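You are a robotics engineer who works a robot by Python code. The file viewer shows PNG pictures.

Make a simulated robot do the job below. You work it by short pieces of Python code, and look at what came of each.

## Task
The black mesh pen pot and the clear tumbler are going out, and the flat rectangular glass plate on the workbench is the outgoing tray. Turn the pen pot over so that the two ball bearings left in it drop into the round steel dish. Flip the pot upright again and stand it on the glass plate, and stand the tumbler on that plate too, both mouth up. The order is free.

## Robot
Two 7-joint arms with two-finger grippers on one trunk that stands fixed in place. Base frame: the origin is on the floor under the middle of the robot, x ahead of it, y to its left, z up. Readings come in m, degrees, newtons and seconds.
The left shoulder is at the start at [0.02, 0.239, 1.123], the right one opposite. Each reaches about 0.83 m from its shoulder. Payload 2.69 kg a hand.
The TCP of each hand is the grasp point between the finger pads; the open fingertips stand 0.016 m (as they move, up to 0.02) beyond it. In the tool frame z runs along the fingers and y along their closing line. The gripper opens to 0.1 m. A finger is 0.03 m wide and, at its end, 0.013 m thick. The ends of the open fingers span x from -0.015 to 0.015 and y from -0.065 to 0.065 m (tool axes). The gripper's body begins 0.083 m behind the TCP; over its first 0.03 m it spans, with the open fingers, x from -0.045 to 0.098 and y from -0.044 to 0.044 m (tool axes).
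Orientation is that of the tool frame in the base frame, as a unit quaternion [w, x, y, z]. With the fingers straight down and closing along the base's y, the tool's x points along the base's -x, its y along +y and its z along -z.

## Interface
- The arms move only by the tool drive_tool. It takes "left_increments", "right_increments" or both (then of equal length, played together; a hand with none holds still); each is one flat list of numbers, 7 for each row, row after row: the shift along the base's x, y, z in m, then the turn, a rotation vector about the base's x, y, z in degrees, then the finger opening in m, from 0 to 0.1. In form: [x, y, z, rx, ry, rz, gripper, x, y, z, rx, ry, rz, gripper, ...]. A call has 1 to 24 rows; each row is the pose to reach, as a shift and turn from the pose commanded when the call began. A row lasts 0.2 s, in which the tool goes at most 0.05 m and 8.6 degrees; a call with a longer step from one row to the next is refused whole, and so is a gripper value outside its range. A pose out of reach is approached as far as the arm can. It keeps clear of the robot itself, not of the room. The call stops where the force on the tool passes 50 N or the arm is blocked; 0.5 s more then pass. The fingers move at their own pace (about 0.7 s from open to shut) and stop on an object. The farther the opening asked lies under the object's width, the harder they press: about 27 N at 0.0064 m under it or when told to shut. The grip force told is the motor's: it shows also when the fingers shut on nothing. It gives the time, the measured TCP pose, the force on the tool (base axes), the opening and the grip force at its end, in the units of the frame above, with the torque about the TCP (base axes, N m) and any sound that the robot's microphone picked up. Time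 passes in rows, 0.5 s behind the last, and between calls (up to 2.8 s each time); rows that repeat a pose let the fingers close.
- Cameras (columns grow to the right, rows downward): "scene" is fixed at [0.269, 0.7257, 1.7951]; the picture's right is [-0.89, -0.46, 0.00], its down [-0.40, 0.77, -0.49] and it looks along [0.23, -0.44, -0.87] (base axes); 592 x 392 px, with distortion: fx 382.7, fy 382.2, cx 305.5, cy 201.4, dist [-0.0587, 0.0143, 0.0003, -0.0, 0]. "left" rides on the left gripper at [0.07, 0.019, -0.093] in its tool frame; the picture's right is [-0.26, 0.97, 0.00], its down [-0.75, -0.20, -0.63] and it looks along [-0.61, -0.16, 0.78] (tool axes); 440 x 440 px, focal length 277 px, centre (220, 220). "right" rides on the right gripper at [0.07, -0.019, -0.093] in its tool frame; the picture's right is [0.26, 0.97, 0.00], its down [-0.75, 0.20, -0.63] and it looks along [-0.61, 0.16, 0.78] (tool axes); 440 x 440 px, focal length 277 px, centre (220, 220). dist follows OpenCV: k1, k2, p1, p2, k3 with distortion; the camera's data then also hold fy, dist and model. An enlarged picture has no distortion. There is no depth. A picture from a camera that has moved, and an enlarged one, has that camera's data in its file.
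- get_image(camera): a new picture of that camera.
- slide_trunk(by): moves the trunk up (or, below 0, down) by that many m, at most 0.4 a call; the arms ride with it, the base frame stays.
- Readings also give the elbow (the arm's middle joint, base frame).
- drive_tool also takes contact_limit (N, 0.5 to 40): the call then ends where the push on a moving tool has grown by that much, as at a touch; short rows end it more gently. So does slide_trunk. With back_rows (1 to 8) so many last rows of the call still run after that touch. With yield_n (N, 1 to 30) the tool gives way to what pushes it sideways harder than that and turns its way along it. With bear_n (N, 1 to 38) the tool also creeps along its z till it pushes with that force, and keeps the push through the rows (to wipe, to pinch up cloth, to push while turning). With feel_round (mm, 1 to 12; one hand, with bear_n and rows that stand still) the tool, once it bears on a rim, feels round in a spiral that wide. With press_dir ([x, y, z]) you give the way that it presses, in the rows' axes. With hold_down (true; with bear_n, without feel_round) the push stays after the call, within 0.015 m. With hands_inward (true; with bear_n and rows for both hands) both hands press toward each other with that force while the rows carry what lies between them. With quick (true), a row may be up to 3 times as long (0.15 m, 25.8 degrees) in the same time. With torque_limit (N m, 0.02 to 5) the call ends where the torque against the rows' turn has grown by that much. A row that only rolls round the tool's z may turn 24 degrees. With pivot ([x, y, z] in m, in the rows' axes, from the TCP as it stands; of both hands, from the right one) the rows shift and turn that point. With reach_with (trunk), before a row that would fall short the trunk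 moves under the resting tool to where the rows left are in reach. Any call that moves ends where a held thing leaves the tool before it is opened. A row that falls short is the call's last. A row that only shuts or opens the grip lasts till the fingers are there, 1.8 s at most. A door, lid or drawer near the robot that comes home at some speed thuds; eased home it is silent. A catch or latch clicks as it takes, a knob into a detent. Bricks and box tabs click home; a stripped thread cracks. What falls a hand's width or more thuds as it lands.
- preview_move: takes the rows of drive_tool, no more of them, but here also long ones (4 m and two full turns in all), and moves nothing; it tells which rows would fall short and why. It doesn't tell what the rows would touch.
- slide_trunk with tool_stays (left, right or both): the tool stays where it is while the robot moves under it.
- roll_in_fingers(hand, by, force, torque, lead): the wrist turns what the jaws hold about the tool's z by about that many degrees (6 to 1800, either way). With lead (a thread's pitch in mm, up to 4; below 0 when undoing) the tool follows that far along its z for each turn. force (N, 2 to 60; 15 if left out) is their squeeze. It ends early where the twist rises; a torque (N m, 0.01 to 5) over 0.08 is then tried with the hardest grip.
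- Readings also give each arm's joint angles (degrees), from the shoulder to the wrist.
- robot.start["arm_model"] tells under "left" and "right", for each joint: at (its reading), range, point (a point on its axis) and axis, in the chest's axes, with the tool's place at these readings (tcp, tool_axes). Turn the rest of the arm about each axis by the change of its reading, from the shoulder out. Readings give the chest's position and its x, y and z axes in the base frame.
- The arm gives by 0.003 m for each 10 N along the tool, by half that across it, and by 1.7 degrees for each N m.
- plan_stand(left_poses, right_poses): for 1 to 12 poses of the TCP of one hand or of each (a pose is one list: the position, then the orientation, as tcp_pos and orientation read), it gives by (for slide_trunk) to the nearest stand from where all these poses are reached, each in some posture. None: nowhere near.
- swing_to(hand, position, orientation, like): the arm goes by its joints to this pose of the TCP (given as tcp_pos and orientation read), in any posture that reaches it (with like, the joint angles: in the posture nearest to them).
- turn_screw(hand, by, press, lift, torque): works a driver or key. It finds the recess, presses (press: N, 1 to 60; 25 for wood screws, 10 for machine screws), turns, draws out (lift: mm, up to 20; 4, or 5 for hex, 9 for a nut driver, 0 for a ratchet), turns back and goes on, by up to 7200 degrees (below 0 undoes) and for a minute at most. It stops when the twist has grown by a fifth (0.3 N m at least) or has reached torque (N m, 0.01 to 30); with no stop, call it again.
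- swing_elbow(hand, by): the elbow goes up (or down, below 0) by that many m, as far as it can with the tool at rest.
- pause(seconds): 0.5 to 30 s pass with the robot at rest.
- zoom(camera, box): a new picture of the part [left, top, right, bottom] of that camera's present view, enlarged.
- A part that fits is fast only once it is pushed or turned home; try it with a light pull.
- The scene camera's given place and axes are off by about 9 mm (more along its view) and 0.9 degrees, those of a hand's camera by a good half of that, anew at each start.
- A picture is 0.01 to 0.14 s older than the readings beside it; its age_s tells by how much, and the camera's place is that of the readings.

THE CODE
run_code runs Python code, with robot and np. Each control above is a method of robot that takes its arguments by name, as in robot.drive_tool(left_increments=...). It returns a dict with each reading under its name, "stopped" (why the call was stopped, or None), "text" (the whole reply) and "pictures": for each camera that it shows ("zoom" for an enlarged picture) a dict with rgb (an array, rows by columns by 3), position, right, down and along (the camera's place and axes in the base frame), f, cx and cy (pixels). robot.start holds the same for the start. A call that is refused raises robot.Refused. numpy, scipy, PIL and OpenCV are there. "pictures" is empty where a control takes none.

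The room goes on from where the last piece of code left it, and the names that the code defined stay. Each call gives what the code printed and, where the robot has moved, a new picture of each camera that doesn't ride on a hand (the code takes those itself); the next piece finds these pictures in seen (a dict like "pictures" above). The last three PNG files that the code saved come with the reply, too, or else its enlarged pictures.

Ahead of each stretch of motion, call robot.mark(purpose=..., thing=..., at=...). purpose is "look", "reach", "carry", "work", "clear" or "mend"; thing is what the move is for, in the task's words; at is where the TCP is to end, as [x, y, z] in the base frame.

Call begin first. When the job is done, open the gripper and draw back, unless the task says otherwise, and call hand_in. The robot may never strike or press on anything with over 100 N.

Request:
begin()

```text
The code runs in /workdir/runs/start0.
time: 0.0
left_tcp_pos: [0.3222, 0.3306, 1.1666]
left_orientation: [-0.008, 0.0, 1.0, -0.001]
left_force: [0.0, 0.1, -0.4]
left_wrist_torque: [0.0, -0.05, 0.02]
left_width: 0.1001
left_finger_force: 0.2
left_joint angles: [171.9, -23.3, -39.5, 113.5, 23.9, -76.5, -45.6]
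left_elbow: [0.0852, 0.1293, 1.423]
right_tcp_pos: [0.3645, -0.0169, 1.176]
right_orientation: [0.0, 0.0, 1.0, -0.001]
right_force: [0.3, -0.2, -0.4]
right_wrist_torque: [0.02, 0.02, 0.01]
right_width: 0.0998
right_finger_force: 0.1
right_joint angles: [133.4, 15.8, 85.0, 92.6, 131.0, 95.3, -103.2]
right_elbow: [0.2553, -0.2994, 1.3401]
trunk travel left (down, up): [-0.35, 0.34]
chest position: [0.02, 0.0006, 1.1221]
chest axes: [[0.9999, -0.0003, -0.0172], [0.0003, 1.0, 0.0], [0.0172, 0.0, 0.9999]]
at 0 s; pictures: scene
```

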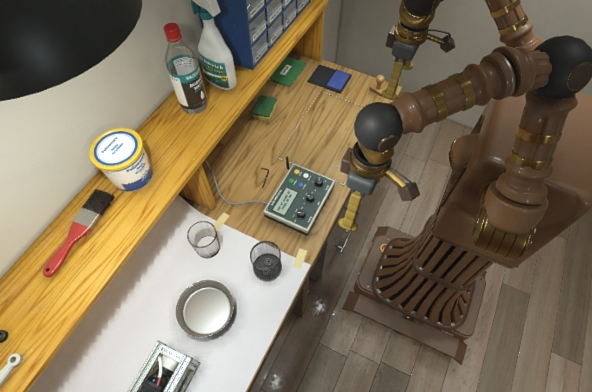

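```python
import numpy as np, cv2, json
from PIL import Image
print(robot.start.keys())
for k,v in robot.start.items():
    if k not in('pictures','text'): print(k,v)
p=robot.start['pictures']['scene']
print({k:v for k,v in p.items() if k!='rgb'})
Image.fromarray(p['rgb']).resize((1184,784),Image.LANCZOS).save('scene.png')
l=robot.get_image(camera='left'); r=robot.get_image(camera='right')
print(l['text']); 
Image.fromarray(l['pictures']['left']['rgb']).resize((880,880),Image.LANCZOS).save('l.png')
Image.fromarray(r['pictures']['right']['rgb']).resize((880,880),Image.LANCZOS).save('r.png')
print({k:v for k,v in l['pictures']['left'].items() if k!='rgb'})
print({k:v for k,v in r['pictures']['right'].items() if k!='rgb'})
```

```text
dict_keys(['stopped', 'text', 'time', 'left_tcp_pos', 'left_orientation', 'left_force', 'left_wrist_torque', 'left_width', 'left_finger_force', 'left_joint angles', 'left_elbow', 'right_tcp_pos', 'right_orientation', 'right_force', 'right_wrist_torque', 'right_width', 'right_finger_force', 'right_joint angles', 'right_elbow', 'trunk travel left (down, up)', 'chest position', 'chest axes', 'pictures', 'arm_model'])
stopped None
time 0.0
left_tcp_pos [0.3222, 0.3306, 1.1666]
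left_orientation [-0.008, 0.0, 1.0, -0.001]
left_force [0.0, 0.1, -0.4]
left_wrist_torque [0.0, -0.05, 0.02]
left_width 0.1001
left_finger_force 0.2
left_joint angles [171.9, -23.3, -39.5, 113.5, 23.9, -76.5, -45.6]
left_elbow [0.0852, 0.1293, 1.423]
right_tcp_pos [0.3645, -0.0169, 1.176]
right_orientation [0.0, 0.0, 1.0, -0.001]
right_force [0.3, -0.2, -0.4]
right_wrist_torque [0.02, 0.02, 0.01]
right_width 0.0998
right_finger_force 0.1
right_joint angles [133.4, 15.8, 85.0, 92.6, 131.0, 95.3, -103.2]
right_elbow [0.2553, -0.2994, 1.3401]
trunk travel left (down, up) [-0.35, 0.34]
chest position [0.02, 0.0006, 1.1221]
chest axes [[0.9999, -0.0003, -0.0172], [0.0003, 1.0, 0.0], [0.0172, 0.0, 0.9999]]
arm_model {'left': {'at': [171.91, -23.31, -39.54, 113.52, 23.91, -76.54, -45.58], 'range': [[-66.0, 170.0], [-23.0, 147.0], [-147.0, 147.0], [2.0, 144.0], [-164.0, 164.0], [-115.0, 115.0], [-172.0, 172.0]], 'point': [[0.0007, 0.1698, 0.0004], [0.0007, 0.2388, 0.0004], [0.0116, 0.2005, 0.0886], [0.0608, 0.1285, 0.2988], [0.1385, 0.1908, 0.3043], [0.2771, 0.3312, 0.2594], [0.2782, 0.3311, 0.2044]], 'axis': [[0.0, -1.0, 0.0], [-0.9923, 0.0, 0.1236], [-0.1135, 0.3957, -0.9114], [-0.594, 0.7082, 0.3815], [-0.6849, -0.694, 0.2218], [0.714, -0.6999, 0.015], [-0.0185, 0.0025, 0.9998]], 'slides': [False, False, False, False, False, False, False], 'tcp': [0.2809, 0.3307, 0.0544], 'tool_axes': [[-0.9998, 0.0001, -0.0185], [0.0001, 1.0, -0.0025], [0.0185, -0.0025, -0.9998]]}, 'right': {'at': [133.45, 15.84, 84.98, 92.56, 131.03, 95.29, -103.18], 'range': [[-66.0, 170.0], [-23.0, 147.0], [-147.0, 147.0], [2.0, 144.0], [-164.0, 164.0], [-115.0, 115.0], [-172.0, 172.0]], 'point': [[0.0007, -0.1698, 0.0004], [0.0007, -0.2388, 0.0004], [0.0671, -0.2652, 0.0656], [0.2297, -0.2985, 0.2214], [0.2717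, -0.2129, 0.2507], [0.3171, -0.0167, 0.2705], [0.319, -0.0168, 0.2155]], 'axis': [[0.0, -1.0, 0.0], [0.7001, 0.0, -0.714], [0.6869, -0.2729, 0.6735], [-0.6804, 0.0842, 0.728], [0.2244, 0.9696, 0.0976], [-0.9729, 0.2286, -0.0339], [0.0343, -0.0024, -0.9994]], 'slides': [False, False, False, False, False, False, False], 'tcp': [0.3241, -0.0172, 0.0656], 'tool_axes': [[-0.9994, 0.0005, -0.0343], [0.0006, 1.0, -0.0024], [0.0343, -0.0024, -0.9994]]}}
{'position': array([0.269 , 0.7257, 1.7951]), 'right': array([-0.8869, -0.4619,  0.    ]), 'down': array([-0.4022,  0.7723, -0.4916]), 'along': array([ 0.2271, -0.436 , -0.8708]), 'f': 382.7, 'cx': 305.5, 'cy': 201.4, 'fy': 382.2, 'dist': array([-0.0587,  0.0143,  0.0003, -0.    ,  0.    ]), 'model': 'radial', 'age_s': 0.042}
taken
{'position': array([0.2521, 0.3493, 1.2604]), 'right': array([ 0.2595,  0.9657, -0.0056]), 'down': array([ 0.7598, -0.2006,  0.6185]), 'along': array([ 0.5961, -0.1647, -0.7858]), 'f': 277.4, 'cx': 220.0, 'cy': 220.0, 'age_s': 0.028}
{'position': array([ 0.2956, -0.0359,  1.2694]), 'right': array([-0.2588,  0.9659, -0.0026]), 'down': array([0.7496, 0.2026, 0.6301]), 'along': array([ 0.6091,  0.1612, -0.7765]), 'f': 277.4, 'cx': 220.0, 'cy': 220.0, 'age_s': 0.035}
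at 0 s; pictures: scene.png, l.png, r.png
```

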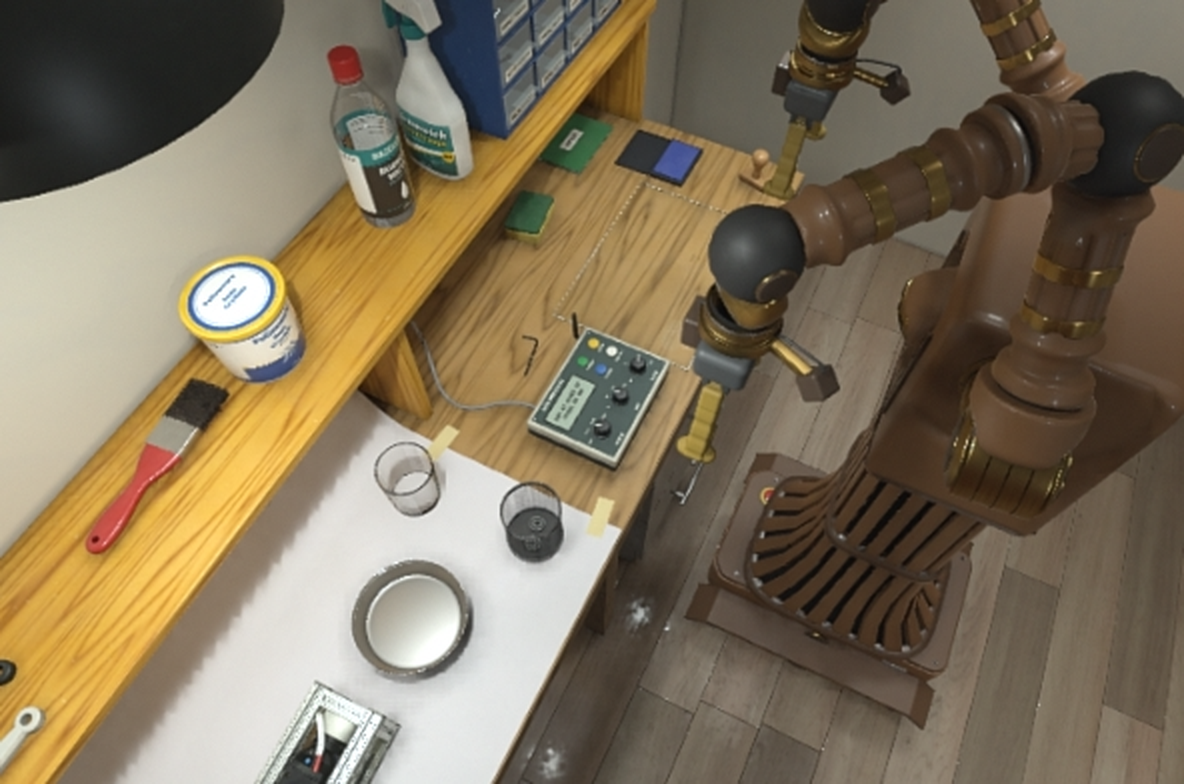

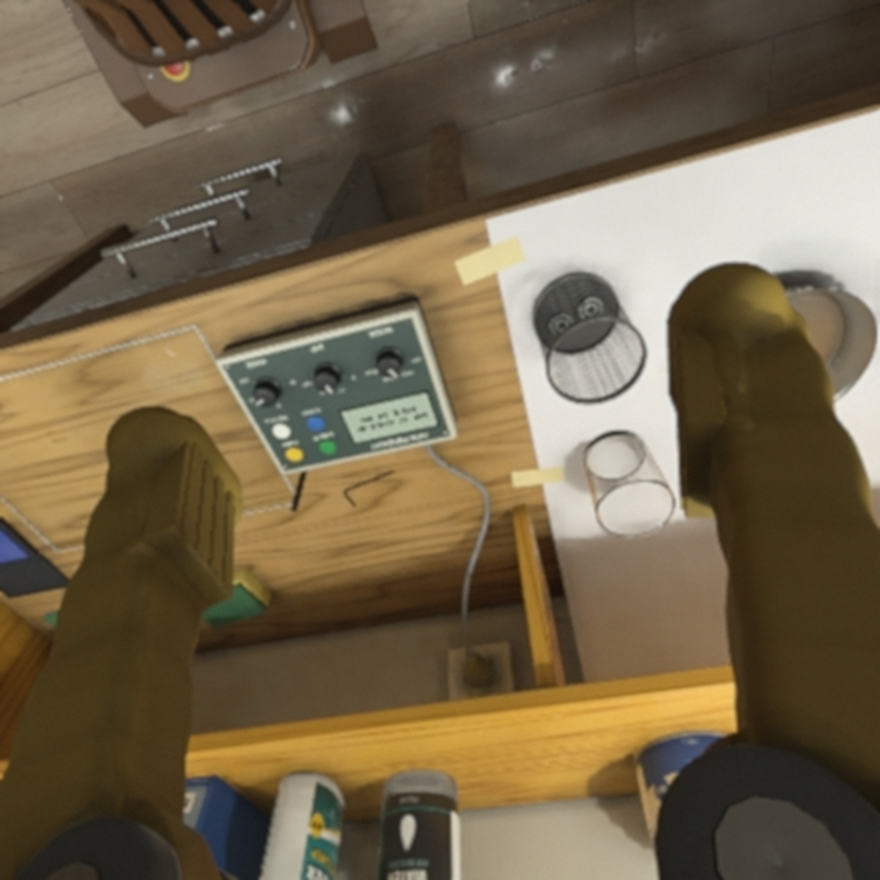

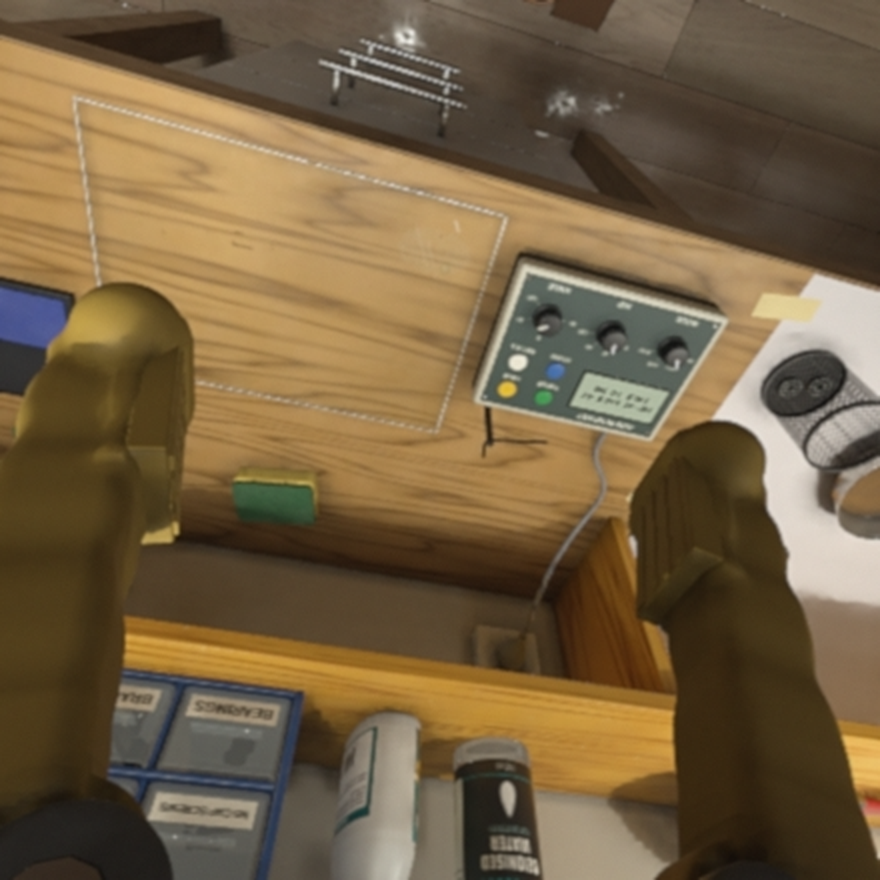

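```python
Z={}
def zoom(cam,box,name):
    z=robot.zoom(camera=cam,box=box)['pictures']['zoom']
    Z[name]=z
    Image.fromarray(z['rgb']).save(name+'.png')
    print(name,z['rgb'].shape,{k:v for k,v in z.items() if k!='rgb'})
    return z
P0={'scene':p,'left':l['pictures']['left'],'right':r['pictures']['right']}
zoom('scene',[160,200,300,350],'zs1')
zoom('left',[250,120,370,280],'zl1')
zoom('right',[340,150,440,280],'zr1')
```

```text
zs1 (393, 592, 3) {'position': array([0.269 , 0.7257, 1.7951]), 'right': array([-0.8869, -0.4619,  0.    ]), 'down': array([-0.4022,  0.7723, -0.4916]), 'along': array([ 0.2271, -0.436 , -0.8708]), 'f': 984.0, 'cx': 493.2, 'cy': 3.5, 'age_s': 0.042}
zl1 (440, 440, 3) {'position': array([0.2521, 0.3493, 1.2604]), 'right': array([ 0.2595,  0.9657, -0.0056]), 'down': array([ 0.7598, -0.2006,  0.6185]), 'along': array([ 0.5961, -0.1647, -0.7858]), 'f': 762.7, 'cx': -27.5, 'cy': 275.0, 'age_s': 0.028}
zr1 (440, 440, 3) {'position': array([ 0.2956, -0.0359,  1.2694]), 'right': array([-0.2588,  0.9659, -0.0026]), 'down': array([0.7496, 0.2026, 0.6301]), 'along': array([ 0.6091,  0.1612, -0.7765]), 'f': 938.7, 'cx': -304.6, 'cy': 236.9, 'age_s': 0.035}
at 0 s; pictures: zs1.png, zl1.png, zr1.png
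```

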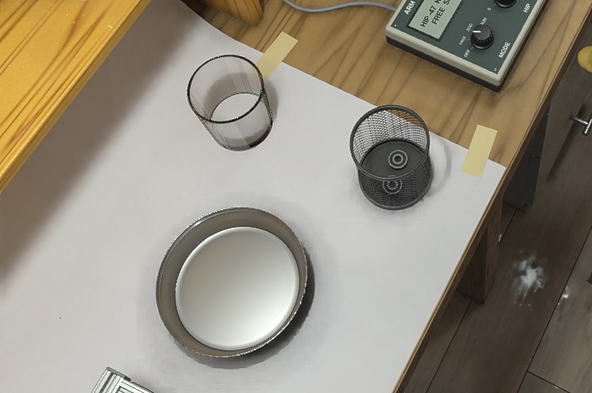

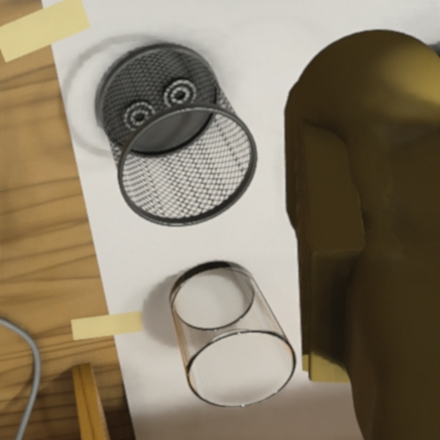

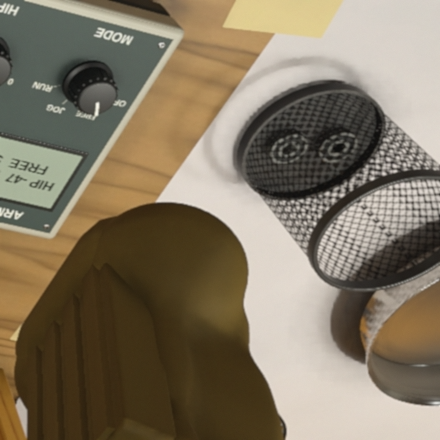

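```python
zoom('scene',[235,230,305,290],'zs2')
zoom('scene',[170,205,240,270],'zs3')
zoom('scene',[260,70,400,240],'zs4')
```

```text
zs2 (393, 592, 3) {'position': array([0.269 , 0.7257, 1.7951]), 'right': array([-0.8869, -0.4619,  0.    ]), 'down': array([-0.4022,  0.7723, -0.4916]), 'along': array([ 0.2271, -0.436 , -0.8708]), 'f': 2481.4, 'cx': 527.2, 'cy': -185.6, 'age_s': 0.042}
zs3 (393, 592, 3) {'position': array([0.269 , 0.7257, 1.7951]), 'right': array([-0.8869, -0.4619,  0.    ]), 'down': array([-0.4022,  0.7723, -0.4916]), 'along': array([ 0.2271, -0.436 , -0.8708]), 'f': 2287.0, 'cx': 900.3, 'cy': -21.5, 'age_s': 0.042}
zs4 (393, 592, 3) {'position': array([0.269 , 0.7257, 1.7951]), 'right': array([-0.8869, -0.4619,  0.    ]), 'down': array([-0.4022,  0.7723, -0.4916]), 'along': array([ 0.2271, -0.436 , -0.8708]), 'f': 874.6, 'cx': 239.2, 'cy': 303.7, 'age_s': 0.042}
at 0 s; pictures: zs2.png, zs3.png, zs4.png
```

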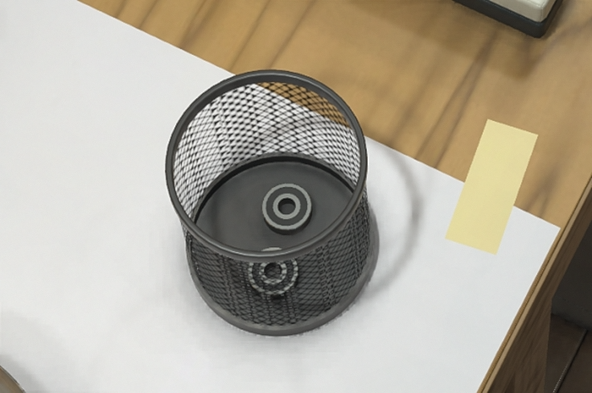

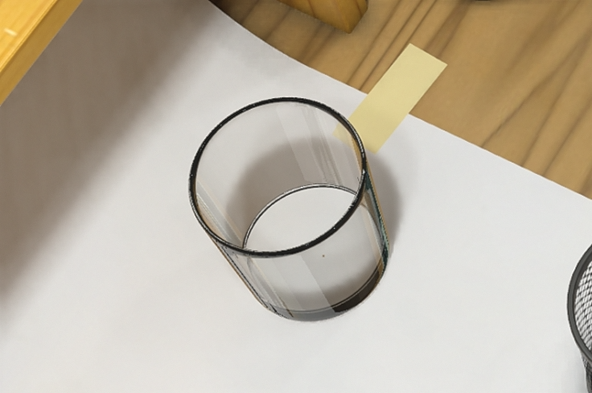

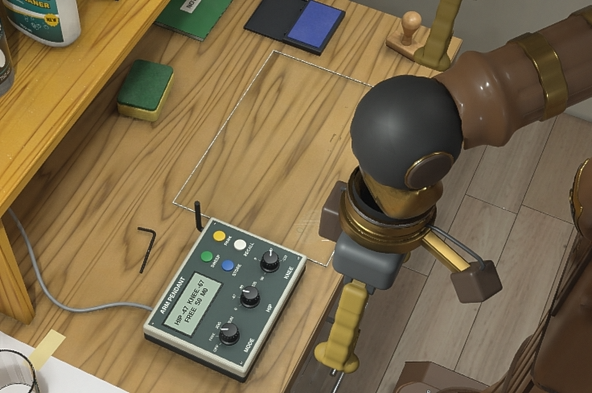

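```python
def ray(c,u,v):
    if 'dist' in c and c.get('dist') is not None:
        K=np.array([[c['f'],0,c['cx']],[0,c['fy'],c['cy']],[0,0,1]])
        x,y=cv2.undistortPoints(np.array([[[u,v]]],float),K,np.array(c['dist'],float))[0,0]
    else:
        x,y=(u-c['cx'])/c['f'],(v-c['cy'])/c['f']
    d=x*np.array(c['right'])+y*np.array(c['down'])+np.array(c['along'])
    return np.array(c['position']),d/np.linalg.norm(d)
def tri(*obs):
    A=np.zeros((3,3));b=np.zeros(3);rs=[]
    for c,u,v in obs:
        o,d=ray(c,u,v);M=np.eye(3)-np.outer(d,d);A+=M;b+=M@o;rs.append((o,M))
    X=np.linalg.solve(A,b)
    return X.round(4),[round(float(np.linalg.norm(M@(X-o))),4) for o,M in rs]
def onz(c,u,v,z):
    o,d=ray(c,u,v);return (o+d*(z-o[2])/d[2])
def proj(c,X):
    X=np.atleast_2d(X)-np.array(c['position'])
    x=X@np.array(c['right'])/(X@np.array(c['along']));y=X@np.array(c['down'])/(X@np.array(c['along']))
    if c.get('dist') is not None:
        k=c['dist'];r2=x*x+y*y;s=1+k[0]*r2+k[1]*r2*r2
        return np.c_[c['f']*x*s+c['cx'],c['fy']*y*s+c['cy']]
    return np.c_[c['f']*x+c['cx'],c['f']*y+c['cy']]
S,L,R=P0['scene'],P0['left'],P0['right']
h=lambda u,v:(u/2,v/2)
print('paper corner',tri((Z['zs2'],560,228),(L,*h(487,219)),(R,*h(816,273))))
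print('paper corner LR',tri((L,*h(487,219)),(R,*h(816,273))))
print('yellow btn',tri((Z['zs4'],219,236),(L,*h(294,455)),(R,*h(507,388))))
print('yellow btn LR',tri((L,*h(294,455)),(R,*h(507,388))))
print('plate c1 near-left',tri((Z['zs4'],327,266),(L,*h(195,326)),(R,*h(507,216))))
print('plate c1 LR',tri((L,*h(195,326)),(R,*h(507,216))))
print('plate c2 far-left',tri((Z['zs4'],173,203),(R,*h(438,432))))
print('plate c3 far-right',tri((Z['zs4'],274,50),(L,*h(55,548))))
print('antenna top',tri((Z['zs4'],197,202),(L,*h(295,509)),(R,*h(490,444))))
print('pot top',tri((Z['zs2'],267,165),(Z['zl1'],187,165)))
print('pot bot',tri((Z['zs2'],283,246),(Z['zl1'],159,101),(Z['zr1'],310,140)))
print('b1',tri((Z['zs2'],287,206),(Z['zl1'],139,117),(Z['zr1'],289,148)))
print('b2',tri((Z['zs2'],273,271),(Z['zl1'],180,95),(Z['zr1'],339,147)))
print('tumb top',tri((Z['zs3'],278,177),(Z['zl1'],241,368)))
print('tumb bot',tri((Z['zs3'],314,253),(Z['zl1'],213,296)))
```

```text
paper corner (array([0.4177, 0.3666, 0.7411]), [0.0197, 0.0199, 0.012])
paper corner LR (array([0.4007, 0.348 , 0.7768]), [0.0008, 0.0008])
yellow btn (array([0.5991, 0.111 , 0.7781]), [0.0232, 0.0264, 0.0073])
yellow btn LR (array([0.5697, 0.1041, 0.8169]), [0.0006, 0.0006])
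plate c1 near-left (array([0.4453, 0.0619, 0.7396]), [0.0271, 0.0257, 0.0086])
plate c1 LR (array([0.4258, 0.0575, 0.7774]), [0.001, 0.001])
plate c2 far-left (array([0.7217, 0.0739, 0.7115]), [0.0005, 0.0005])
plate c3 far-right (array([ 0.6943, -0.2797,  0.7538]), [0.0341, 0.0341])
antenna top (array([0.639 , 0.1031, 0.8238]), [0.0214, 0.0249, 0.0056])
pot top (array([0.5543, 0.4245, 0.7834]), [0.0024, 0.0024])
pot bot (array([0.5271, 0.4335, 0.7445]), [0.0149, 0.0192, 0.0118])
b1 (array([0.5329, 0.4178, 0.7513]), [0.0156, 0.02, 0.0118])
b2 (array([0.5231, 0.4477, 0.7521]), [0.0149, 0.0193, 0.0119])
tumb top (array([0.749 , 0.4527, 0.7981]), [0.009, 0.009])
tumb bot (array([0.7562, 0.453 , 0.6952]), [0.0086, 0.0086])
at 0 s; pictures: none, as the robot has not moved
```

```python
zoom('left',[215,95,325,205],'zl2')
zoom('right',[345,115,440,210],'zr2')
zoom('scene',[310,150,400,270],'zs5')
```

```text
zl2 (440, 440, 3) {'position': array([0.2521, 0.3493, 1.2604]), 'right': array([ 0.2595,  0.9657, -0.0056]), 'down': array([ 0.7598, -0.2006,  0.6185]), 'along': array([ 0.5961, -0.1647, -0.7858]), 'f': 1109.4, 'cx': 20.0, 'cy': 500.0, 'age_s': 0.028}
zr2 (440, 440, 3) {'position': array([ 0.2956, -0.0359,  1.2694]), 'right': array([-0.2588,  0.9659, -0.0026]), 'down': array([0.7496, 0.2026, 0.6301]), 'along': array([ 0.6091,  0.1612, -0.7765]), 'f': 1284.6, 'cx': -578.9, 'cy': 486.3, 'age_s': 0.035}
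zs5 (393, 592, 3) {'position': array([0.269 , 0.7257, 1.7951]), 'right': array([-0.8869, -0.4619,  0.    ]), 'down': array([-0.4022,  0.7723, -0.4916]), 'along': array([ 0.2271, -0.436 , -0.8708]), 'f': 1244.3, 'cx': 134.1, 'cy': 168.1, 'age_s': 0.042}
at 0 s; pictures: zl2.png, zr2.png, zs5.png
```

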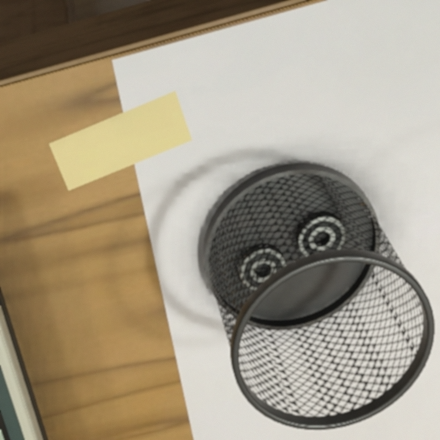

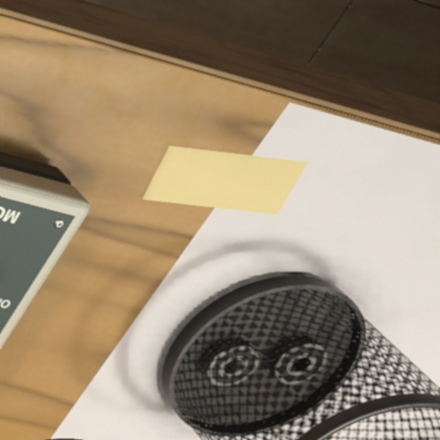

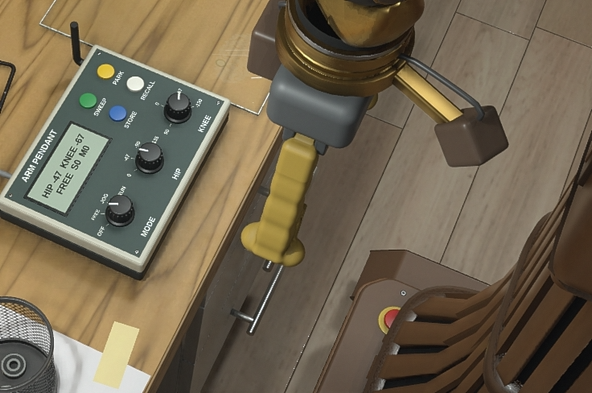

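```python
zoom('left',[90,135,240,285],'zl3')
zoom('right',[205,95,365,255],'zr3')
zoom('scene',[250,150,350,240],'zs6')
```

```text
zl3 (440, 440, 3) {'position': array([0.2521, 0.3493, 1.2604]), 'right': array([ 0.2595,  0.9657, -0.0056]), 'down': array([ 0.7598, -0.2006,  0.6185]), 'along': array([ 0.5961, -0.1647, -0.7858]), 'f': 813.6, 'cx': 381.3, 'cy': 249.3, 'age_s': 0.028}
zr3 (440, 440, 3) {'position': array([ 0.2956, -0.0359,  1.2694]), 'right': array([-0.2588,  0.9659, -0.0026]), 'down': array([0.7496, 0.2026, 0.6301]), 'along': array([ 0.6091,  0.1612, -0.7765]), 'f': 762.7, 'cx': 41.2, 'cy': 343.8, 'age_s': 0.035}
zs6 (393, 592, 3) {'position': array([0.269 , 0.7257, 1.7951]), 'right': array([-0.8869, -0.4619,  0.    ]), 'down': array([-0.4022,  0.7723, -0.4916]), 'along': array([ 0.2271, -0.436 , -0.8708]), 'f': 1663.9, 'cx': 320.0, 'cy': 224.1, 'age_s': 0.042}
at 0 s; pictures: zl3.png, zr3.png, zs6.png
```

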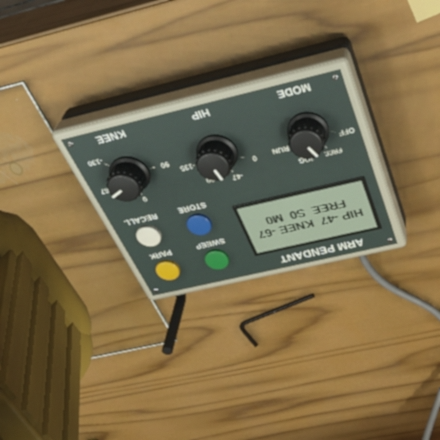

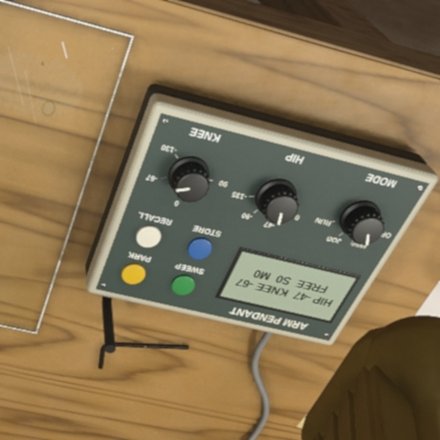

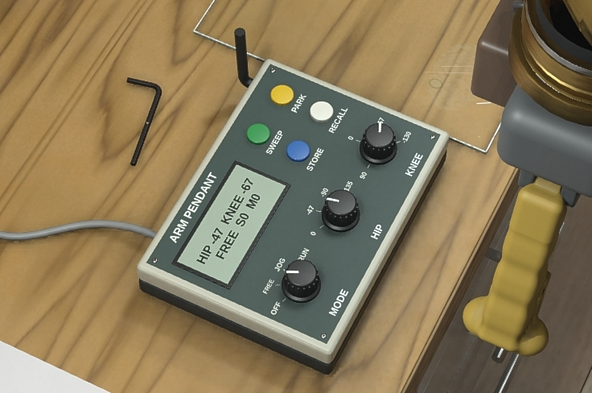

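```python
from scipy.optimize import least_squares
from scipy.spatial.transform import Rotation as Rot
Z['S']=S;Z['L']=L;Z['R']=R
def grp(n): 
    return {'S':'S','L':'L','R':'R'}.get(n) or n[1].upper()
pts={
 'pc':('t',[('zs2',560,228),('zl2',113,58),('zr2',290,102)]),
 't1':('t',[('zs2',489,119),('zl2',68,191),('zr2',142,199)]),
 't2':('t',[('zs2',538,135),('zl2',49,144),('zr2',169,146)]),
 't3':('t',[('zs2',496,254),('zl2',175,92),('zr2',307,162)]),
 't4':('t',[('zs2',446,238),('zl2',192,139),('zr2',279,214)]),
 'ye':('',[('zs6',282,94),('zl3',167.5,271),('zr3',133,274.5)]),
 'wh':('',[('zs6',321,111),('zl3',148,237),('zr3',148,237.5)]),
 'gr':('',[('zs6',258,133),('zl3',216.5,260),('zr3',183,285.5)]),
 'bl':('',[('zs6',298,150),('zl3',199,225),('zr3',200,249.5)]),
 'c1':('p',[('zs6',486,152),('zl3',23,83),('zr3',133,37)]),
 'c2':('p',[('zs6',194,31),('zr3',37,332)]),
 'c3':('p',[('zs4',274,50),('L',27.5,274)]),
 'hk1':('',[('zs6',133,165),('zl3',314,295),('zr3',188,347)]),
 'hk2':('',[('zs6',127,80),('zl3',256,345),('zr3',100,368)]),
 'ant':('',[('zs6',240,31),('zl3',168,350),('zr3',110,348)]),
 'b1':('',[('zs2',287,206),('zl2',263,269),('zr2',233,366)]),
 'b2':('',[('zs2',273,271),('zl2',323,237),('zr2',302,365)]),
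 'u1':('t',[('zs3',410,43),('zl1',73,339)]),
 'u2':('t',[('zs3',447,64),('zl1',71,319)]),
 'es':('',[('zs5',392,321),('L',87.5,34)]),
}
def adj(c,d):
    Rm=Rot.from_rotvec(d[3:]).as_matrix();c2=dict(c)
    c2['position']=np.array(c['position'])+d[:3]
    for k in('right','down','along'): c2[k]=Rm@np.array(c[k])
    return c2
names=list(pts)
X0=np.array([tri(*[(Z[n],u,v) for n,u,v in pts[k][1]])[0] for k in names])
def res(x):
    D={'S':x[0:6],'L':x[6:12],'R':x[12:18]};zt,zp=x[18:20];X=x[20:].reshape(-1,3);out=[]
    for g,s in(('S',1),('L',.55),('R',.55)):
        out+=list(D[g][:3]/(0.007*s))+list(D[g][3:]/np.radians(0.6*s))
    for k,Xk in zip(names,X):
        for n,u,v in pts[k][1]:
            c=adj(Z[n],D[grp(n)]);e=(proj(c,Xk)[0]-[u,v])/max(1.0,c['f']/1000)
            out+=list(e)
        if pts[k][0]=='t': out.append((Xk[2]-zt)/0.0005)
        if pts[k][0]=='p': out.append((Xk[2]-zp)/0.0005)
    out.append((zp-zt-0.005)/0.003)
    return np.array(out)
sol=least_squares(res,np.r_[np.zeros(18),.77,.775,X0.ravel()],loss='soft_l1')
x=sol.x;D={'S':x[0:6],'L':x[6:12],'R':x[12:18]}
for g in D: print(g,D[g][:3].round(4),np.degrees(D[g][3:]).round(2))
print(x[18:20],np.abs(sol.fun).max(),np.sqrt((sol.fun**2).mean()))
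for k,Xk in zip(names,x[20:].reshape(-1,3)): print(k,Xk.round(4))
A=lambda n: adj(Z[n],D[grp(n)])
print('tips',proj(A('zs5'),[[0.3222,0.3306+0.056,1.1666],[0.3222,0.3306-0.056,1.1666]]),proj(Z['zs5'],[[0.3222,0.3306+0.056,1.1666],[0.3222,0.3306-0.056,1.1666]]))
```

```text
S [-0.0105 -0.0022  0.0026] [-1.74  0.5  -1.13]
L [0.0014 0.0002 0.0011] [0.04 0.06 0.05]
R [ 0.0005  0.0004 -0.002 ] [-0.35  0.02  0.  ]
[0.77015553 0.77321295] 2.898109314711838 0.451034789345265
pc [0.4032 0.348  0.7699]
t1 [0.4555 0.3158 0.7703]
t2 [0.4321 0.3126 0.7701]
t3 [0.4236 0.3713 0.7702]
t4 [0.4463 0.3751 0.7704]
ye [0.5733 0.1027 0.8126]
wh [0.5416 0.1025 0.8126]
gr [0.5729 0.1406 0.8125]
bl [0.5411 0.1406 0.8126]
c1 [0.4283 0.0555 0.7732]
c2 [0.672  0.0572 0.7732]
c3 [ 0.674  -0.296   0.7732]
hk1 [0.6547 0.1836 0.7722]
hk2 [0.6957 0.1194 0.7727]
ant [0.6109 0.0952 0.8538]
b1 [0.5127 0.3966 0.7808]
b2 [0.5036 0.4254 0.7811]
u1 [0.7168 0.314  0.7701]
u2 [0.6933 0.3164 0.7702]
es [ 0.2188 -0.0835  0.2042]
tips [[271.94240976 238.1726097 ]
 [343.41733999  94.04374888]] [[326.66213393 213.29322408]
 [399.36534915  68.01908309]]
at 0 s; pictures: none, as the robot has not moved
```

```python
def circ(c,r,z,n=360):
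    t=np.linspace(0,2*np.pi,n,endpoint=False);return np.c_[c[0]+r*np.cos(t),c[1]+r*np.sin(t),np.full(n,z)]
def fitc(obs,x0,fixz=None):
    def f(x):
        out=[]
        for cam,ps in obs:
            for u,v in ps:
                z=x[3] if fixz is None else fixz
                q=onz(cam,u,v,z);out.append(np.hypot(q[0]-x[0],q[1]-x[1])-x[2])
        return np.array(out)*1000
    s=least_squares(f,x0);return s.x.round(4),np.abs(s.fun).max().round(2)
print('pot rim outer',fitc([(A('zs2'),[(165,165),(267,69),(368,160),(262,262),(195,98),(340,98),(337,232),(192,232)]),(A('zl2'),[(231,355),(335,250),(435,325),(330,430),(265,408),(408,392),(268,278)])],[.5,.41,.04,.86]))
print('pot base',fitc([(A('zs2'),[(186,255),(280,336),(379,245),(215,311),(350,308)]),(A('zl2'),[(198,255),(295,162),(230,190),(355,182)]),(A('zr2'),[(158,380),(290,271),(205,303),(350,292)])],[.5,.41,.04,.77]))
print('tumb rim',fitc([(A('zs3'),[(188,190),(290,97),(367,165),(268,258),(225,120),(345,120),(335,232),(210,238)]),(A('zl1'),[(187,374),(245,330),(296,362),(240,407),(205,342),(280,393)])],[.68,.41,.04,.86]))
print('tumb base',fitc([(A('zs3'),[(310,321),(388,250),(365,298),(272,311)]),(A('zl1'),[(170,300),(215,260),(185,272),(245,270)])],[.68,.41,.04,.77]))
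print('tumb base fixz',fitc([(A('zs3'),[(310,321),(388,250),(365,298),(272,311)]),(A('zl1'),[(170,300),(215,260),(185,272),(245,270)])],[.68,.41,.04,.77],0.771))
zoom('scene',[165,270,250,350],'zs7')
zoom('left',[370,120,440,210],'zl4')
zoom('right',[390,205,440,280],'zr4')
```

```text
pot rim outer (array([0.5077, 0.4116, 0.0413, 0.8655]), np.float64(2.27))
pot base (array([0.508 , 0.4096, 0.0418, 0.7726]), np.float64(0.92))
tumb rim (array([0.6919, 0.4354, 0.0401, 0.8619]), np.float64(2.35))
tumb base (array([0.6927, 0.4345, 0.034 , 0.7718]), np.float64(1.08))
tumb base fixz (array([0.693 , 0.4345, 0.0338, 0.77  ]), np.float64(0.95))
zs7 (393, 592, 3) {'position': array([0.269 , 0.7257, 1.7951]), 'right': array([-0.8869, -0.4619,  0.    ]), 'down': array([-0.4022,  0.7723, -0.4916]), 'along': array([ 0.2271, -0.436 , -0.8708]), 'f': 1826.2, 'cx': 769.4, 'cy': -328.9, 'age_s': 0.042}
zl4 (440, 440, 3) {'position': array([0.2521, 0.3493, 1.2604]), 'right': array([ 0.2595,  0.9657, -0.0056]), 'down': array([ 0.7598, -0.2006,  0.6185]), 'along': array([ 0.5961, -0.1647, -0.7858]), 'f': 1356.0, 'cx': -635.6, 'cy': 488.9, 'age_s': 0.028}
zr4 (440, 440, 3) {'position': array([ 0.2956, -0.0359,  1.2694]), 'right': array([-0.2588,  0.9659, -0.0026]), 'down': array([0.7496, 0.2026, 0.6301]), 'along': array([ 0.6091,  0.1612, -0.7765]), 'f': 1627.1, 'cx': -850.7, 'cy': 88.0, 'age_s': 0.035}
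at 0 s; pictures: zs7.png, zl4.png, zr4.png
```

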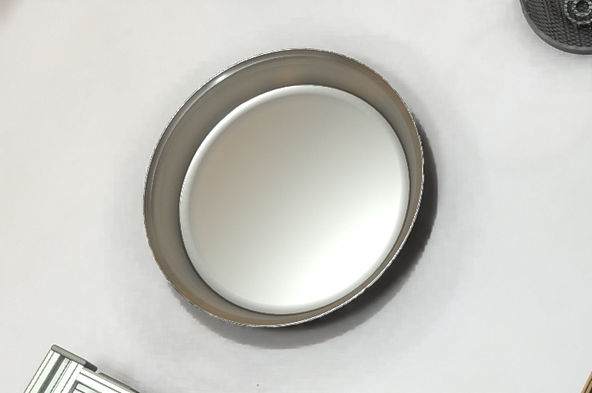

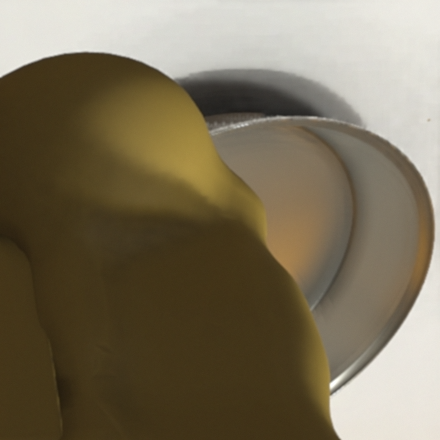

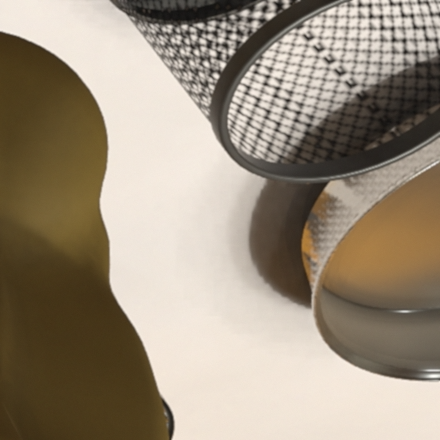

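```python
print('dish rim',fitc([(A('zs7'),[(143,210),(305,48),(423,170),(268,327),(185,103),(390,85),(385,275),(175,290)]),(A('zl4'),[(290,116),(360,127),(410,160),(434,225),(405,310),(350,380),(215,127)]),(A('zr4'),[(312,300),(335,352),(400,377),(345,225),(420,165)])],[.6,.58,.08,.81]))
print('dish floor',fitc([(A('zs7'),[(179,205),(310,85),(410,185),(285,315),(215,125),(380,115),(375,272),(205,280)])],[.6,.58,.06,.77],0.772))
# shelf front edge (top edge)
for nm,ob in {'brush tip':[(A('S'),48,274)],}.items(): pass
def plane_from(c,p1,p2):
    o,d1=ray(c,*p1);_,d2=ray(c,*p2);n=np.cross(d1,d2);n/=np.linalg.norm(n);return n,n@o
zoom('scene',[100,60,300,300],'zs8')
zoom('left',[80,240,380,440],'zl5')
zoom('scene',[0,260,260,392],'zs9')
```

```text
dish rim (array([0.5904, 0.5919, 0.0745, 0.8103]), np.float64(1.32))
dish floor (array([0.594 , 0.5904, 0.0632, 0.77  ]), np.float64(1.02))
zs8 (393, 592, 3) {'position': array([0.269 , 0.7257, 1.7951]), 'right': array([-0.8869, -0.4619,  0.    ]), 'down': array([-0.4022,  0.7723, -0.4916]), 'along': array([ 0.2271, -0.436 , -0.8708]), 'f': 611.3, 'cx': 468.4, 'cy': 231.6, 'age_s': 0.042}
zl5 (440, 440, 3) {'position': array([0.2521, 0.3493, 1.2604]), 'right': array([ 0.2595,  0.9657, -0.0056]), 'down': array([ 0.7598, -0.2006,  0.6185]), 'along': array([ 0.5961, -0.1647, -0.7858]), 'f': 406.8, 'cx': 205.3, 'cy': 117.3, 'age_s': 0.028}
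zs9 (393, 592, 3) {'position': array([0.269 , 0.7257, 1.7951]), 'right': array([-0.8869, -0.4619,  0.    ]), 'down': array([-0.4022,  0.7723, -0.4916]), 'along': array([ 0.2271, -0.436 , -0.8708]), 'f': 827.9, 'cx': 690.6, 'cy': -68.1, 'age_s': 0.042}
at 0 s; pictures: zs8.png, zl5.png, zs9.png
```

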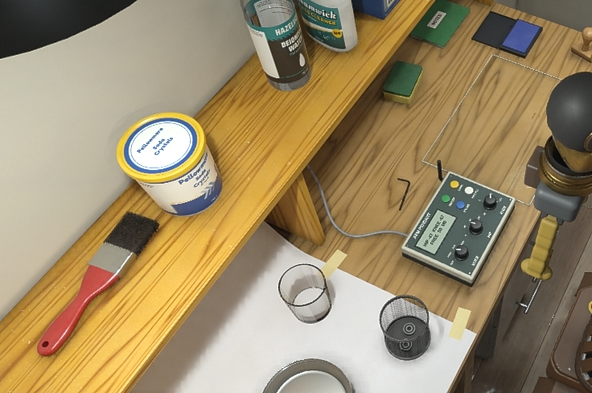

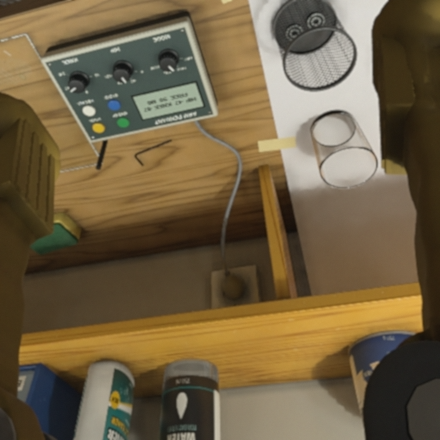

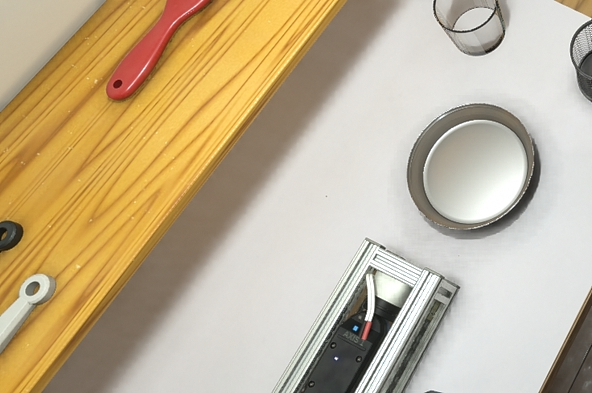

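```python
def line_from(pl1,pl2,y):
    (n1,d1),(n2,d2)=pl1,pl2
    return np.linalg.solve(np.array([n1,n2,[0,1,0]]),[d1,d2,y])
pa=plane_from(A('zs8'),(128,392),(430,8));pb=plane_from(A('zl5'),(22,334),(420,283))
for y in(0,0.3,0.6): print('shelf lower front edge',line_from(pa,pb,y).round(3))
print('post foot',onz(A('zs8'),320,244,.77).round(3),onz(A('zl5'),265,168,.77).round(3))
for z in(.77,.82,.85):print('rig',onz(A('zs9'),367,238,z).round(3),onz(A('zs9'),445,276,z).round(3),onz(A('zs9'),460,288,z).round(3))
print('edge',onz(A('zs9'),540,390,.77).round(3))
print('pendant',[onz(A('zs6'),u,v,.81).round(3) for u,v in[(268,59),(449,134),(330,357),(137,270)]])
print('c4',onz(A('R'),37.5,48.5,.773).round(3))
help(robot.preview_move)
```

```text
shelf lower front edge [0.736 0.    1.013]
shelf lower front edge [0.734 0.3   1.014]
shelf lower front edge [0.732 0.6   1.014]
post foot [0.752 0.32  0.77 ] [0.757 0.317 0.77 ]
rig [0.663 0.714 0.77 ] [0.558 0.707 0.77 ] [0.535 0.71  0.77 ]
rig [0.643 0.714 0.82 ] [0.543 0.708 0.82 ] [0.521 0.711 0.82 ]
rig [0.632 0.714 0.85 ] [0.534 0.709 0.85 ] [0.513 0.711 0.85 ]
edge [0.399 0.757 0.77 ]
pendant [array([0.597, 0.078, 0.81 ]), array([0.452, 0.078, 0.81 ]), array([0.45 , 0.275, 0.81 ]), array([0.595, 0.276, 0.81 ])]
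c4 [ 0.43  -0.294  0.773]
Help on function call in module __main__:

call(**given)
at 0 s; pictures: none, as the robot has not moved
```

```python
AM=robot.start['arm_model']
CH=np.array(robot.start['chest position']);CA=np.array(robot.start['chest axes'])
def fk(q,side='left',ch=None,ca=None):
    m=AM[side];ch=CH if ch is None else ch;ca=CA if ca is None else ca
    Rm=np.eye(3);t=np.zeros(3);P=[]
    for i in range(7):
        a=np.array(m['axis'][i]);a=a/np.linalg.norm(a);pt=np.array(m['point'][i])
        P.append(Rm@pt+t)
        Ri=Rot.from_rotvec(a*np.radians(q[i]-m['at'][i])).as_matrix()
        t=t+Rm@(pt-Ri@pt);Rm=Rm@Ri
    return ca,Rm@np.array(m['tcp'])+t,Rm@np.array(m['tool_axes']).T,np.array(P)
ca,tc,Rt,P=fk(AM['left']['at'])
for M in(CA,CA.T): print(CH+M@tc,(M@Rt).round(3),CH+M@P[3])
def q2R(q): return Rot.from_quat([q[1],q[2],q[3],q[0]]).as_matrix()
def R2q(Rm):
    q=Rot.from_matrix(Rm).as_quat();return [float(q[3]),float(q[0]),float(q[1]),float(q[2])]
print(q2R(robot.start['left_orientation']).round(3))
```

```text
[0.29983702 0.33138427 1.18132604] [[-0.999 -0.     0.036]
 [-0.     1.    -0.002]
 [-0.036 -0.002 -0.999]] [0.07561601 0.12911824 1.42191588]
[0.3019068  0.33121573 1.17166308] [[-1.     0.     0.001]
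 [ 0.     1.    -0.003]
 [-0.001 -0.003 -1.   ]] [0.08597183 0.12908176 1.41982436]
[[-1.    -0.    -0.016]
 [ 0.     1.    -0.002]
 [ 0.016 -0.002 -1.   ]]
at 0 s; pictures: none, as the robot has not moved
```

```python
def FK(q,dz=0,side='left'):
    _,t,Rm,P=fk(q,side);M=CA.T
    return CH+[0,0,dz]+M@t,M@Rm,CH+[0,0,dz]+P@M.T
RG=np.array(AM['left']['range'])
def toolR(yaw,pitch,roll=0):
    # tool z along heading yaw, pitched down by pitch; roll 0 = camera below
    R0=np.array([[0,0,1],[0,1,0],[-1,0,0]],float) # cols x,y,z : x=-Z, y=Y, z=X
    return Rot.from_euler('z',yaw,degrees=True).as_matrix()@Rot.from_euler('y',pitch,degrees=True).as_matrix()@R0@Rot.from_euler('z',roll,degrees=True).as_matrix()
print(toolR(0,90).round(2))
def ik(pos,Rm,q0,dz=0,w=0.002):
    def f(q):
        t,Rq,_=FK(q,dz)
        return np.r_[(t-pos)*100,Rot.from_matrix(Rq@Rm.T).as_rotvec()*20,(q-q0)*w]
    s=least_squares(f,np.clip(q0,RG[:,0]+.01,RG[:,1]-.01),bounds=(RG[:,0],RG[:,1]))
    return s.x,np.linalg.norm(s.fun[:6])
rng=np.random.default_rng(0)
pos=np.array([.508,.41,.83]);Rm=toolR(0,30)
out=[]
for i in range(40):
    q,e=ik(pos,Rm,rng.uniform(RG[:,0],RG[:,1]),w=1e-4)
    if e<0.05: out.append(np.r_[q,FK(q)[2][3]*100])
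for o in sorted(out,key=lambda o:(o[5]>0,o[9])): print(o.round(0))
def rows_to(p0,R0,p1,R1,n,g=0.1):
    rv=Rot.from_matrix(R1@R0.T).as_rotvec(degrees=True)
    return [list((p1-p0)*k/n)+list(rv*k/n)+[g] for k in range(1,n+1)]
p0=np.array(robot.start['left_tcp_pos']);R0=q2R(robot.start['left_orientation'])
pv=robot.preview_move(left_increments=[float(v) for r_ in rows_to(p0,R0,pos,Rm,10) for v in r_])
print(pv)
```

```text
[[-1.  0.  0.]
 [ 0.  1.  0.]
 [-0.  0. -1.]]
[  29.  -19. -124.  111. -164.  -79.  -60.   19.   16.   86.]
[  29.  -19. -124.  111. -164.  -79.  -60.   19.   16.   86.]
[106.  70.  32. 111. 164. -36. 120.  15.  54. 113.]
[114.  64.  20. 111. 159. -38. 132.  17.  52. 116.]
[115.  62.  17. 111. 158. -39. 135.  18.  52. 117.]
[120.  43.  -1. 111. 151. -48. 162.  24.  46. 121.]
[ 116.   21.  -16.  111.  151.  -60. -172.   30.   36.  123.]
[  11.   70.  147.  111.   11.   34. -116.    7.   54.  100.]
[  22.   74.  133.  111.    7.   34. -106.    8.   54.  103.]
[ 37.  77. 115. 111.   2.  33. -97.   9.  55. 105.]
[ 80. -23. -65. 111.  -9.  82.  68.  32.  14. 106.]
[ 46.  77. 105. 111.  -0.  33. -93.  10.  55. 106.]
[ 46.  77. 104. 111.  -0.  33. -93.  10.  55. 106.]
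[ 58.  78.  90. 111.  -3.  33. -88.  10.  55. 107.]
[ 63.  78.  85. 111.  -4.  33. -86.  11.  55. 108.]
[ 99.  73.  41. 111. -13.  35. -66.  14.  54. 112.]
[109.  68.  28. 111. -18.  37. -56.  16.  53. 114.]
[116.  61.  17. 111. -22.  39. -44.  18.  52. 117.]
[118.  57.  11. 111. -25.  41. -37.  20.  51. 118.]
[118.  54.   9. 111. -26.  42. -33.  20.  50. 119.]
[119.  51.   5. 111. -27.  44. -28.  22.  49. 120.]
[112.  11. -23. 111. -28.  65.  19.  32.  31. 121.]
[118.  28. -11. 111. -30.  56.  -0.  28.  40. 123.]
[117.  27. -12. 111. -30.  57.   1.  29.  39. 123.]
[117.  27. -12. 111. -30.  57.   1.  29.  39. 123.]
{'stopped': None, 'text': 'every row is in reach', 'every row is in reach': '', 'pictures': {}}
at 0 s; pictures: scene
```

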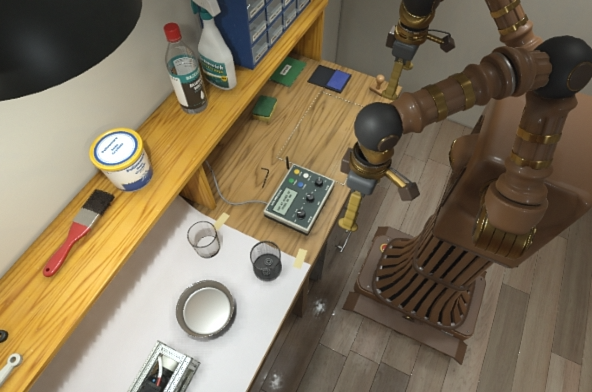

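```python
POT=np.array([.508,.410]);ZT=0.770;DISH=np.array([.591,.591])
GP=np.array([*POT,0.825]);GR=toolR(5,30)
PRE=GP-0.11*GR[:,2]
q0=np.array(AM['left']['at'])
off=np.array([-.02,0,.005])
for seed in([118,45,0,111,-28,47,-20],[109,68,28,111,-18,37,-56],[125,30,-10,120,-30,50,-5]):
    q,e=ik(PRE,GR,np.array(seed,float));print(q.round(0),round(e,3),FK(q)[2][3].round(2))
qp,_=ik(PRE,GR,np.array([118,50,5,111,-28,47,-28.]))
print(qp.round(1))
for s in np.linspace(0,1,9):
    t,Rq,P=FK(q0+(qp-q0)*s);print(round(s,2),t.round(3),Rq[:,2].round(2),P[3].round(2))
# whole job preview by straight rows
def relrow(pz,Rz,pa,Ra,g): return [float(v) for v in list(pz-pa)+list(Rot.from_matrix(Rz@Ra.T).as_rotvec(degrees=True))+[g]]
for sg in(-1,1):
    W=[(PRE,GR),(GP,GR),(GP+[0,0,.07],GR),(np.array([.6,.52,.9]),toolR(10,20,sg*45)),(np.array([.62,.54,.89]),toolR(10,10,sg*90)),(np.array([.62,.55,.88]),toolR(10,0,sg*130)),(np.array([.61,.57,.88]),toolR(10,-5,sg*170))]
    print(sg,robot.preview_move(left_increments=[v for pz,Rz in W for v in relrow(pz,Rz,p0,R0,0.1)])['text'])
q=qp.copy()
W=[(PRE,GR),(GP,GR),(GP+[0,0,.07],GR),(np.array([.6,.52,.9]),toolR(10,20,-45)),(np.array([.62,.54,.89]),toolR(10,10,-90)),(np.array([.62,.55,.88]),toolR(10,0,-130)),(np.array([.61,.57,.88]),toolR(10,-5,-170)),
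 (np.array([.58,.5,.92]),toolR(10,10,-90)),(np.array([.53,.35,.95]),toolR(0,30,0)),(np.array([.53,.1,.95]),toolR(-12,30,0)),(np.array([.53,-.17,.9]),toolR(-25,30,0)),(np.array([.53,-.17,.83]),toolR(-25,30,0))]
for pz,Rz in W:
    q,e=ik(pz,Rz,q);print(pz.round(2),q.round(0),round(e,3),FK(q)[2][3].round(2))
```

```text
[136.  44. -16. 134. -25.  61. -23.] 0.0 [0.2  0.47 1.27]
[110.  94.  39. 134.  -2.  46. -89.] 0.002 [0.02 0.56 1.1 ]
[132.  32. -20. 134. -27.  66. -10.] 0.0 [0.24 0.42 1.28]
[138.5  48.9 -15.  134.4 -24.2  58.2 -29.2]
0.0 [0.302 0.331 1.172] [ 0. -0. -1.] [0.09 0.13 1.42]
0.12 [0.323 0.381 1.116] [ 0.02  0.08 -1.  ] [0.11 0.18 1.43]
0.25 [0.341 0.418 1.059] [ 0.07  0.15 -0.99] [0.14 0.23 1.42]
0.38 [0.359 0.439 1.003] [ 0.16  0.18 -0.97] [0.16 0.28 1.41]
0.5 [0.376 0.446 0.953] [ 0.28  0.18 -0.94] [0.18 0.32 1.39]
0.62 [0.391 0.44  0.912] [ 0.42  0.14 -0.89] [0.19 0.37 1.37]
0.75 [0.404 0.426 0.885] [ 0.58  0.09 -0.81] [0.19 0.41 1.33]
0.88 [0.412 0.41  0.874] [ 0.73  0.06 -0.68] [0.19 0.45 1.3 ]
1.0 [0.413 0.402 0.88 ] [ 0.86  0.08 -0.5 ] [0.18 0.49 1.26]
-1 every row is in reach
1 left hand would fall short: row 5, 6, 7 (row 5: joint 5, 7 at its end (1 is at the shoulder); short by 0.026 m and 44.0 degrees; another posture of the arm reaches the last pose; with reach_with the robot looks for a place from which the rows are in reach)
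[0.41 0.4  0.88] [139.  49. -15. 134. -24.  58. -29.] 0.0 [0.18 0.49 1.26]
[0.51 0.41 0.82] [118.  42.   2. 112. -21.  51. -21.] 0.001 [0.25 0.46 1.21]
[0.51 0.41 0.9 ] [133.  40.  -5. 118. -17.  46. -22.] 0.0 [0.22 0.45 1.27]
[0.6  0.52 0.9 ] [116.  58.  19.  88. -25.  32.  15.] 0.002 [0.2  0.51 1.18]
[0.62 0.54 0.89] [ 98.  61.  38.  78. -41.  37.  67.] 0.002 [0.2  0.51 1.12]
[0.62 0.55 0.88] [ 85.  59.  47.  70. -52.  47. 115.] 0.002 [0.2  0.51 1.09]
[0.61 0.57 0.88] [ 78.  60.  52.  66. -59.  51. 161.] 0.001 [0.19 0.51 1.07]
[0.58 0.5  0.92] [120.  38.  -7.  97. -28.  59.  87.] 0.002 [0.25 0.44 1.22]
[0.53 0.35 0.95] [128. -11. -30. 121. -28.  58.  38.] 0.001 [0.29 0.19 1.3 ]
[0.53 0.1  0.95] [139. -23.   5. 121.  -0.  45.  16.] 0.002 [0.24 0.11 1.33]
[ 0.53 -0.17  0.9 ] [114. -23.  39.  85.  35.  42. -46.] 0.003 [0.29 0.1  1.22]
[ 0.53 -0.17  0.83] [101. -23.  37.  78.  27.  45. -46.] 0.0 [0.31 0.1  1.15]
at 0 s; pictures: scene
```

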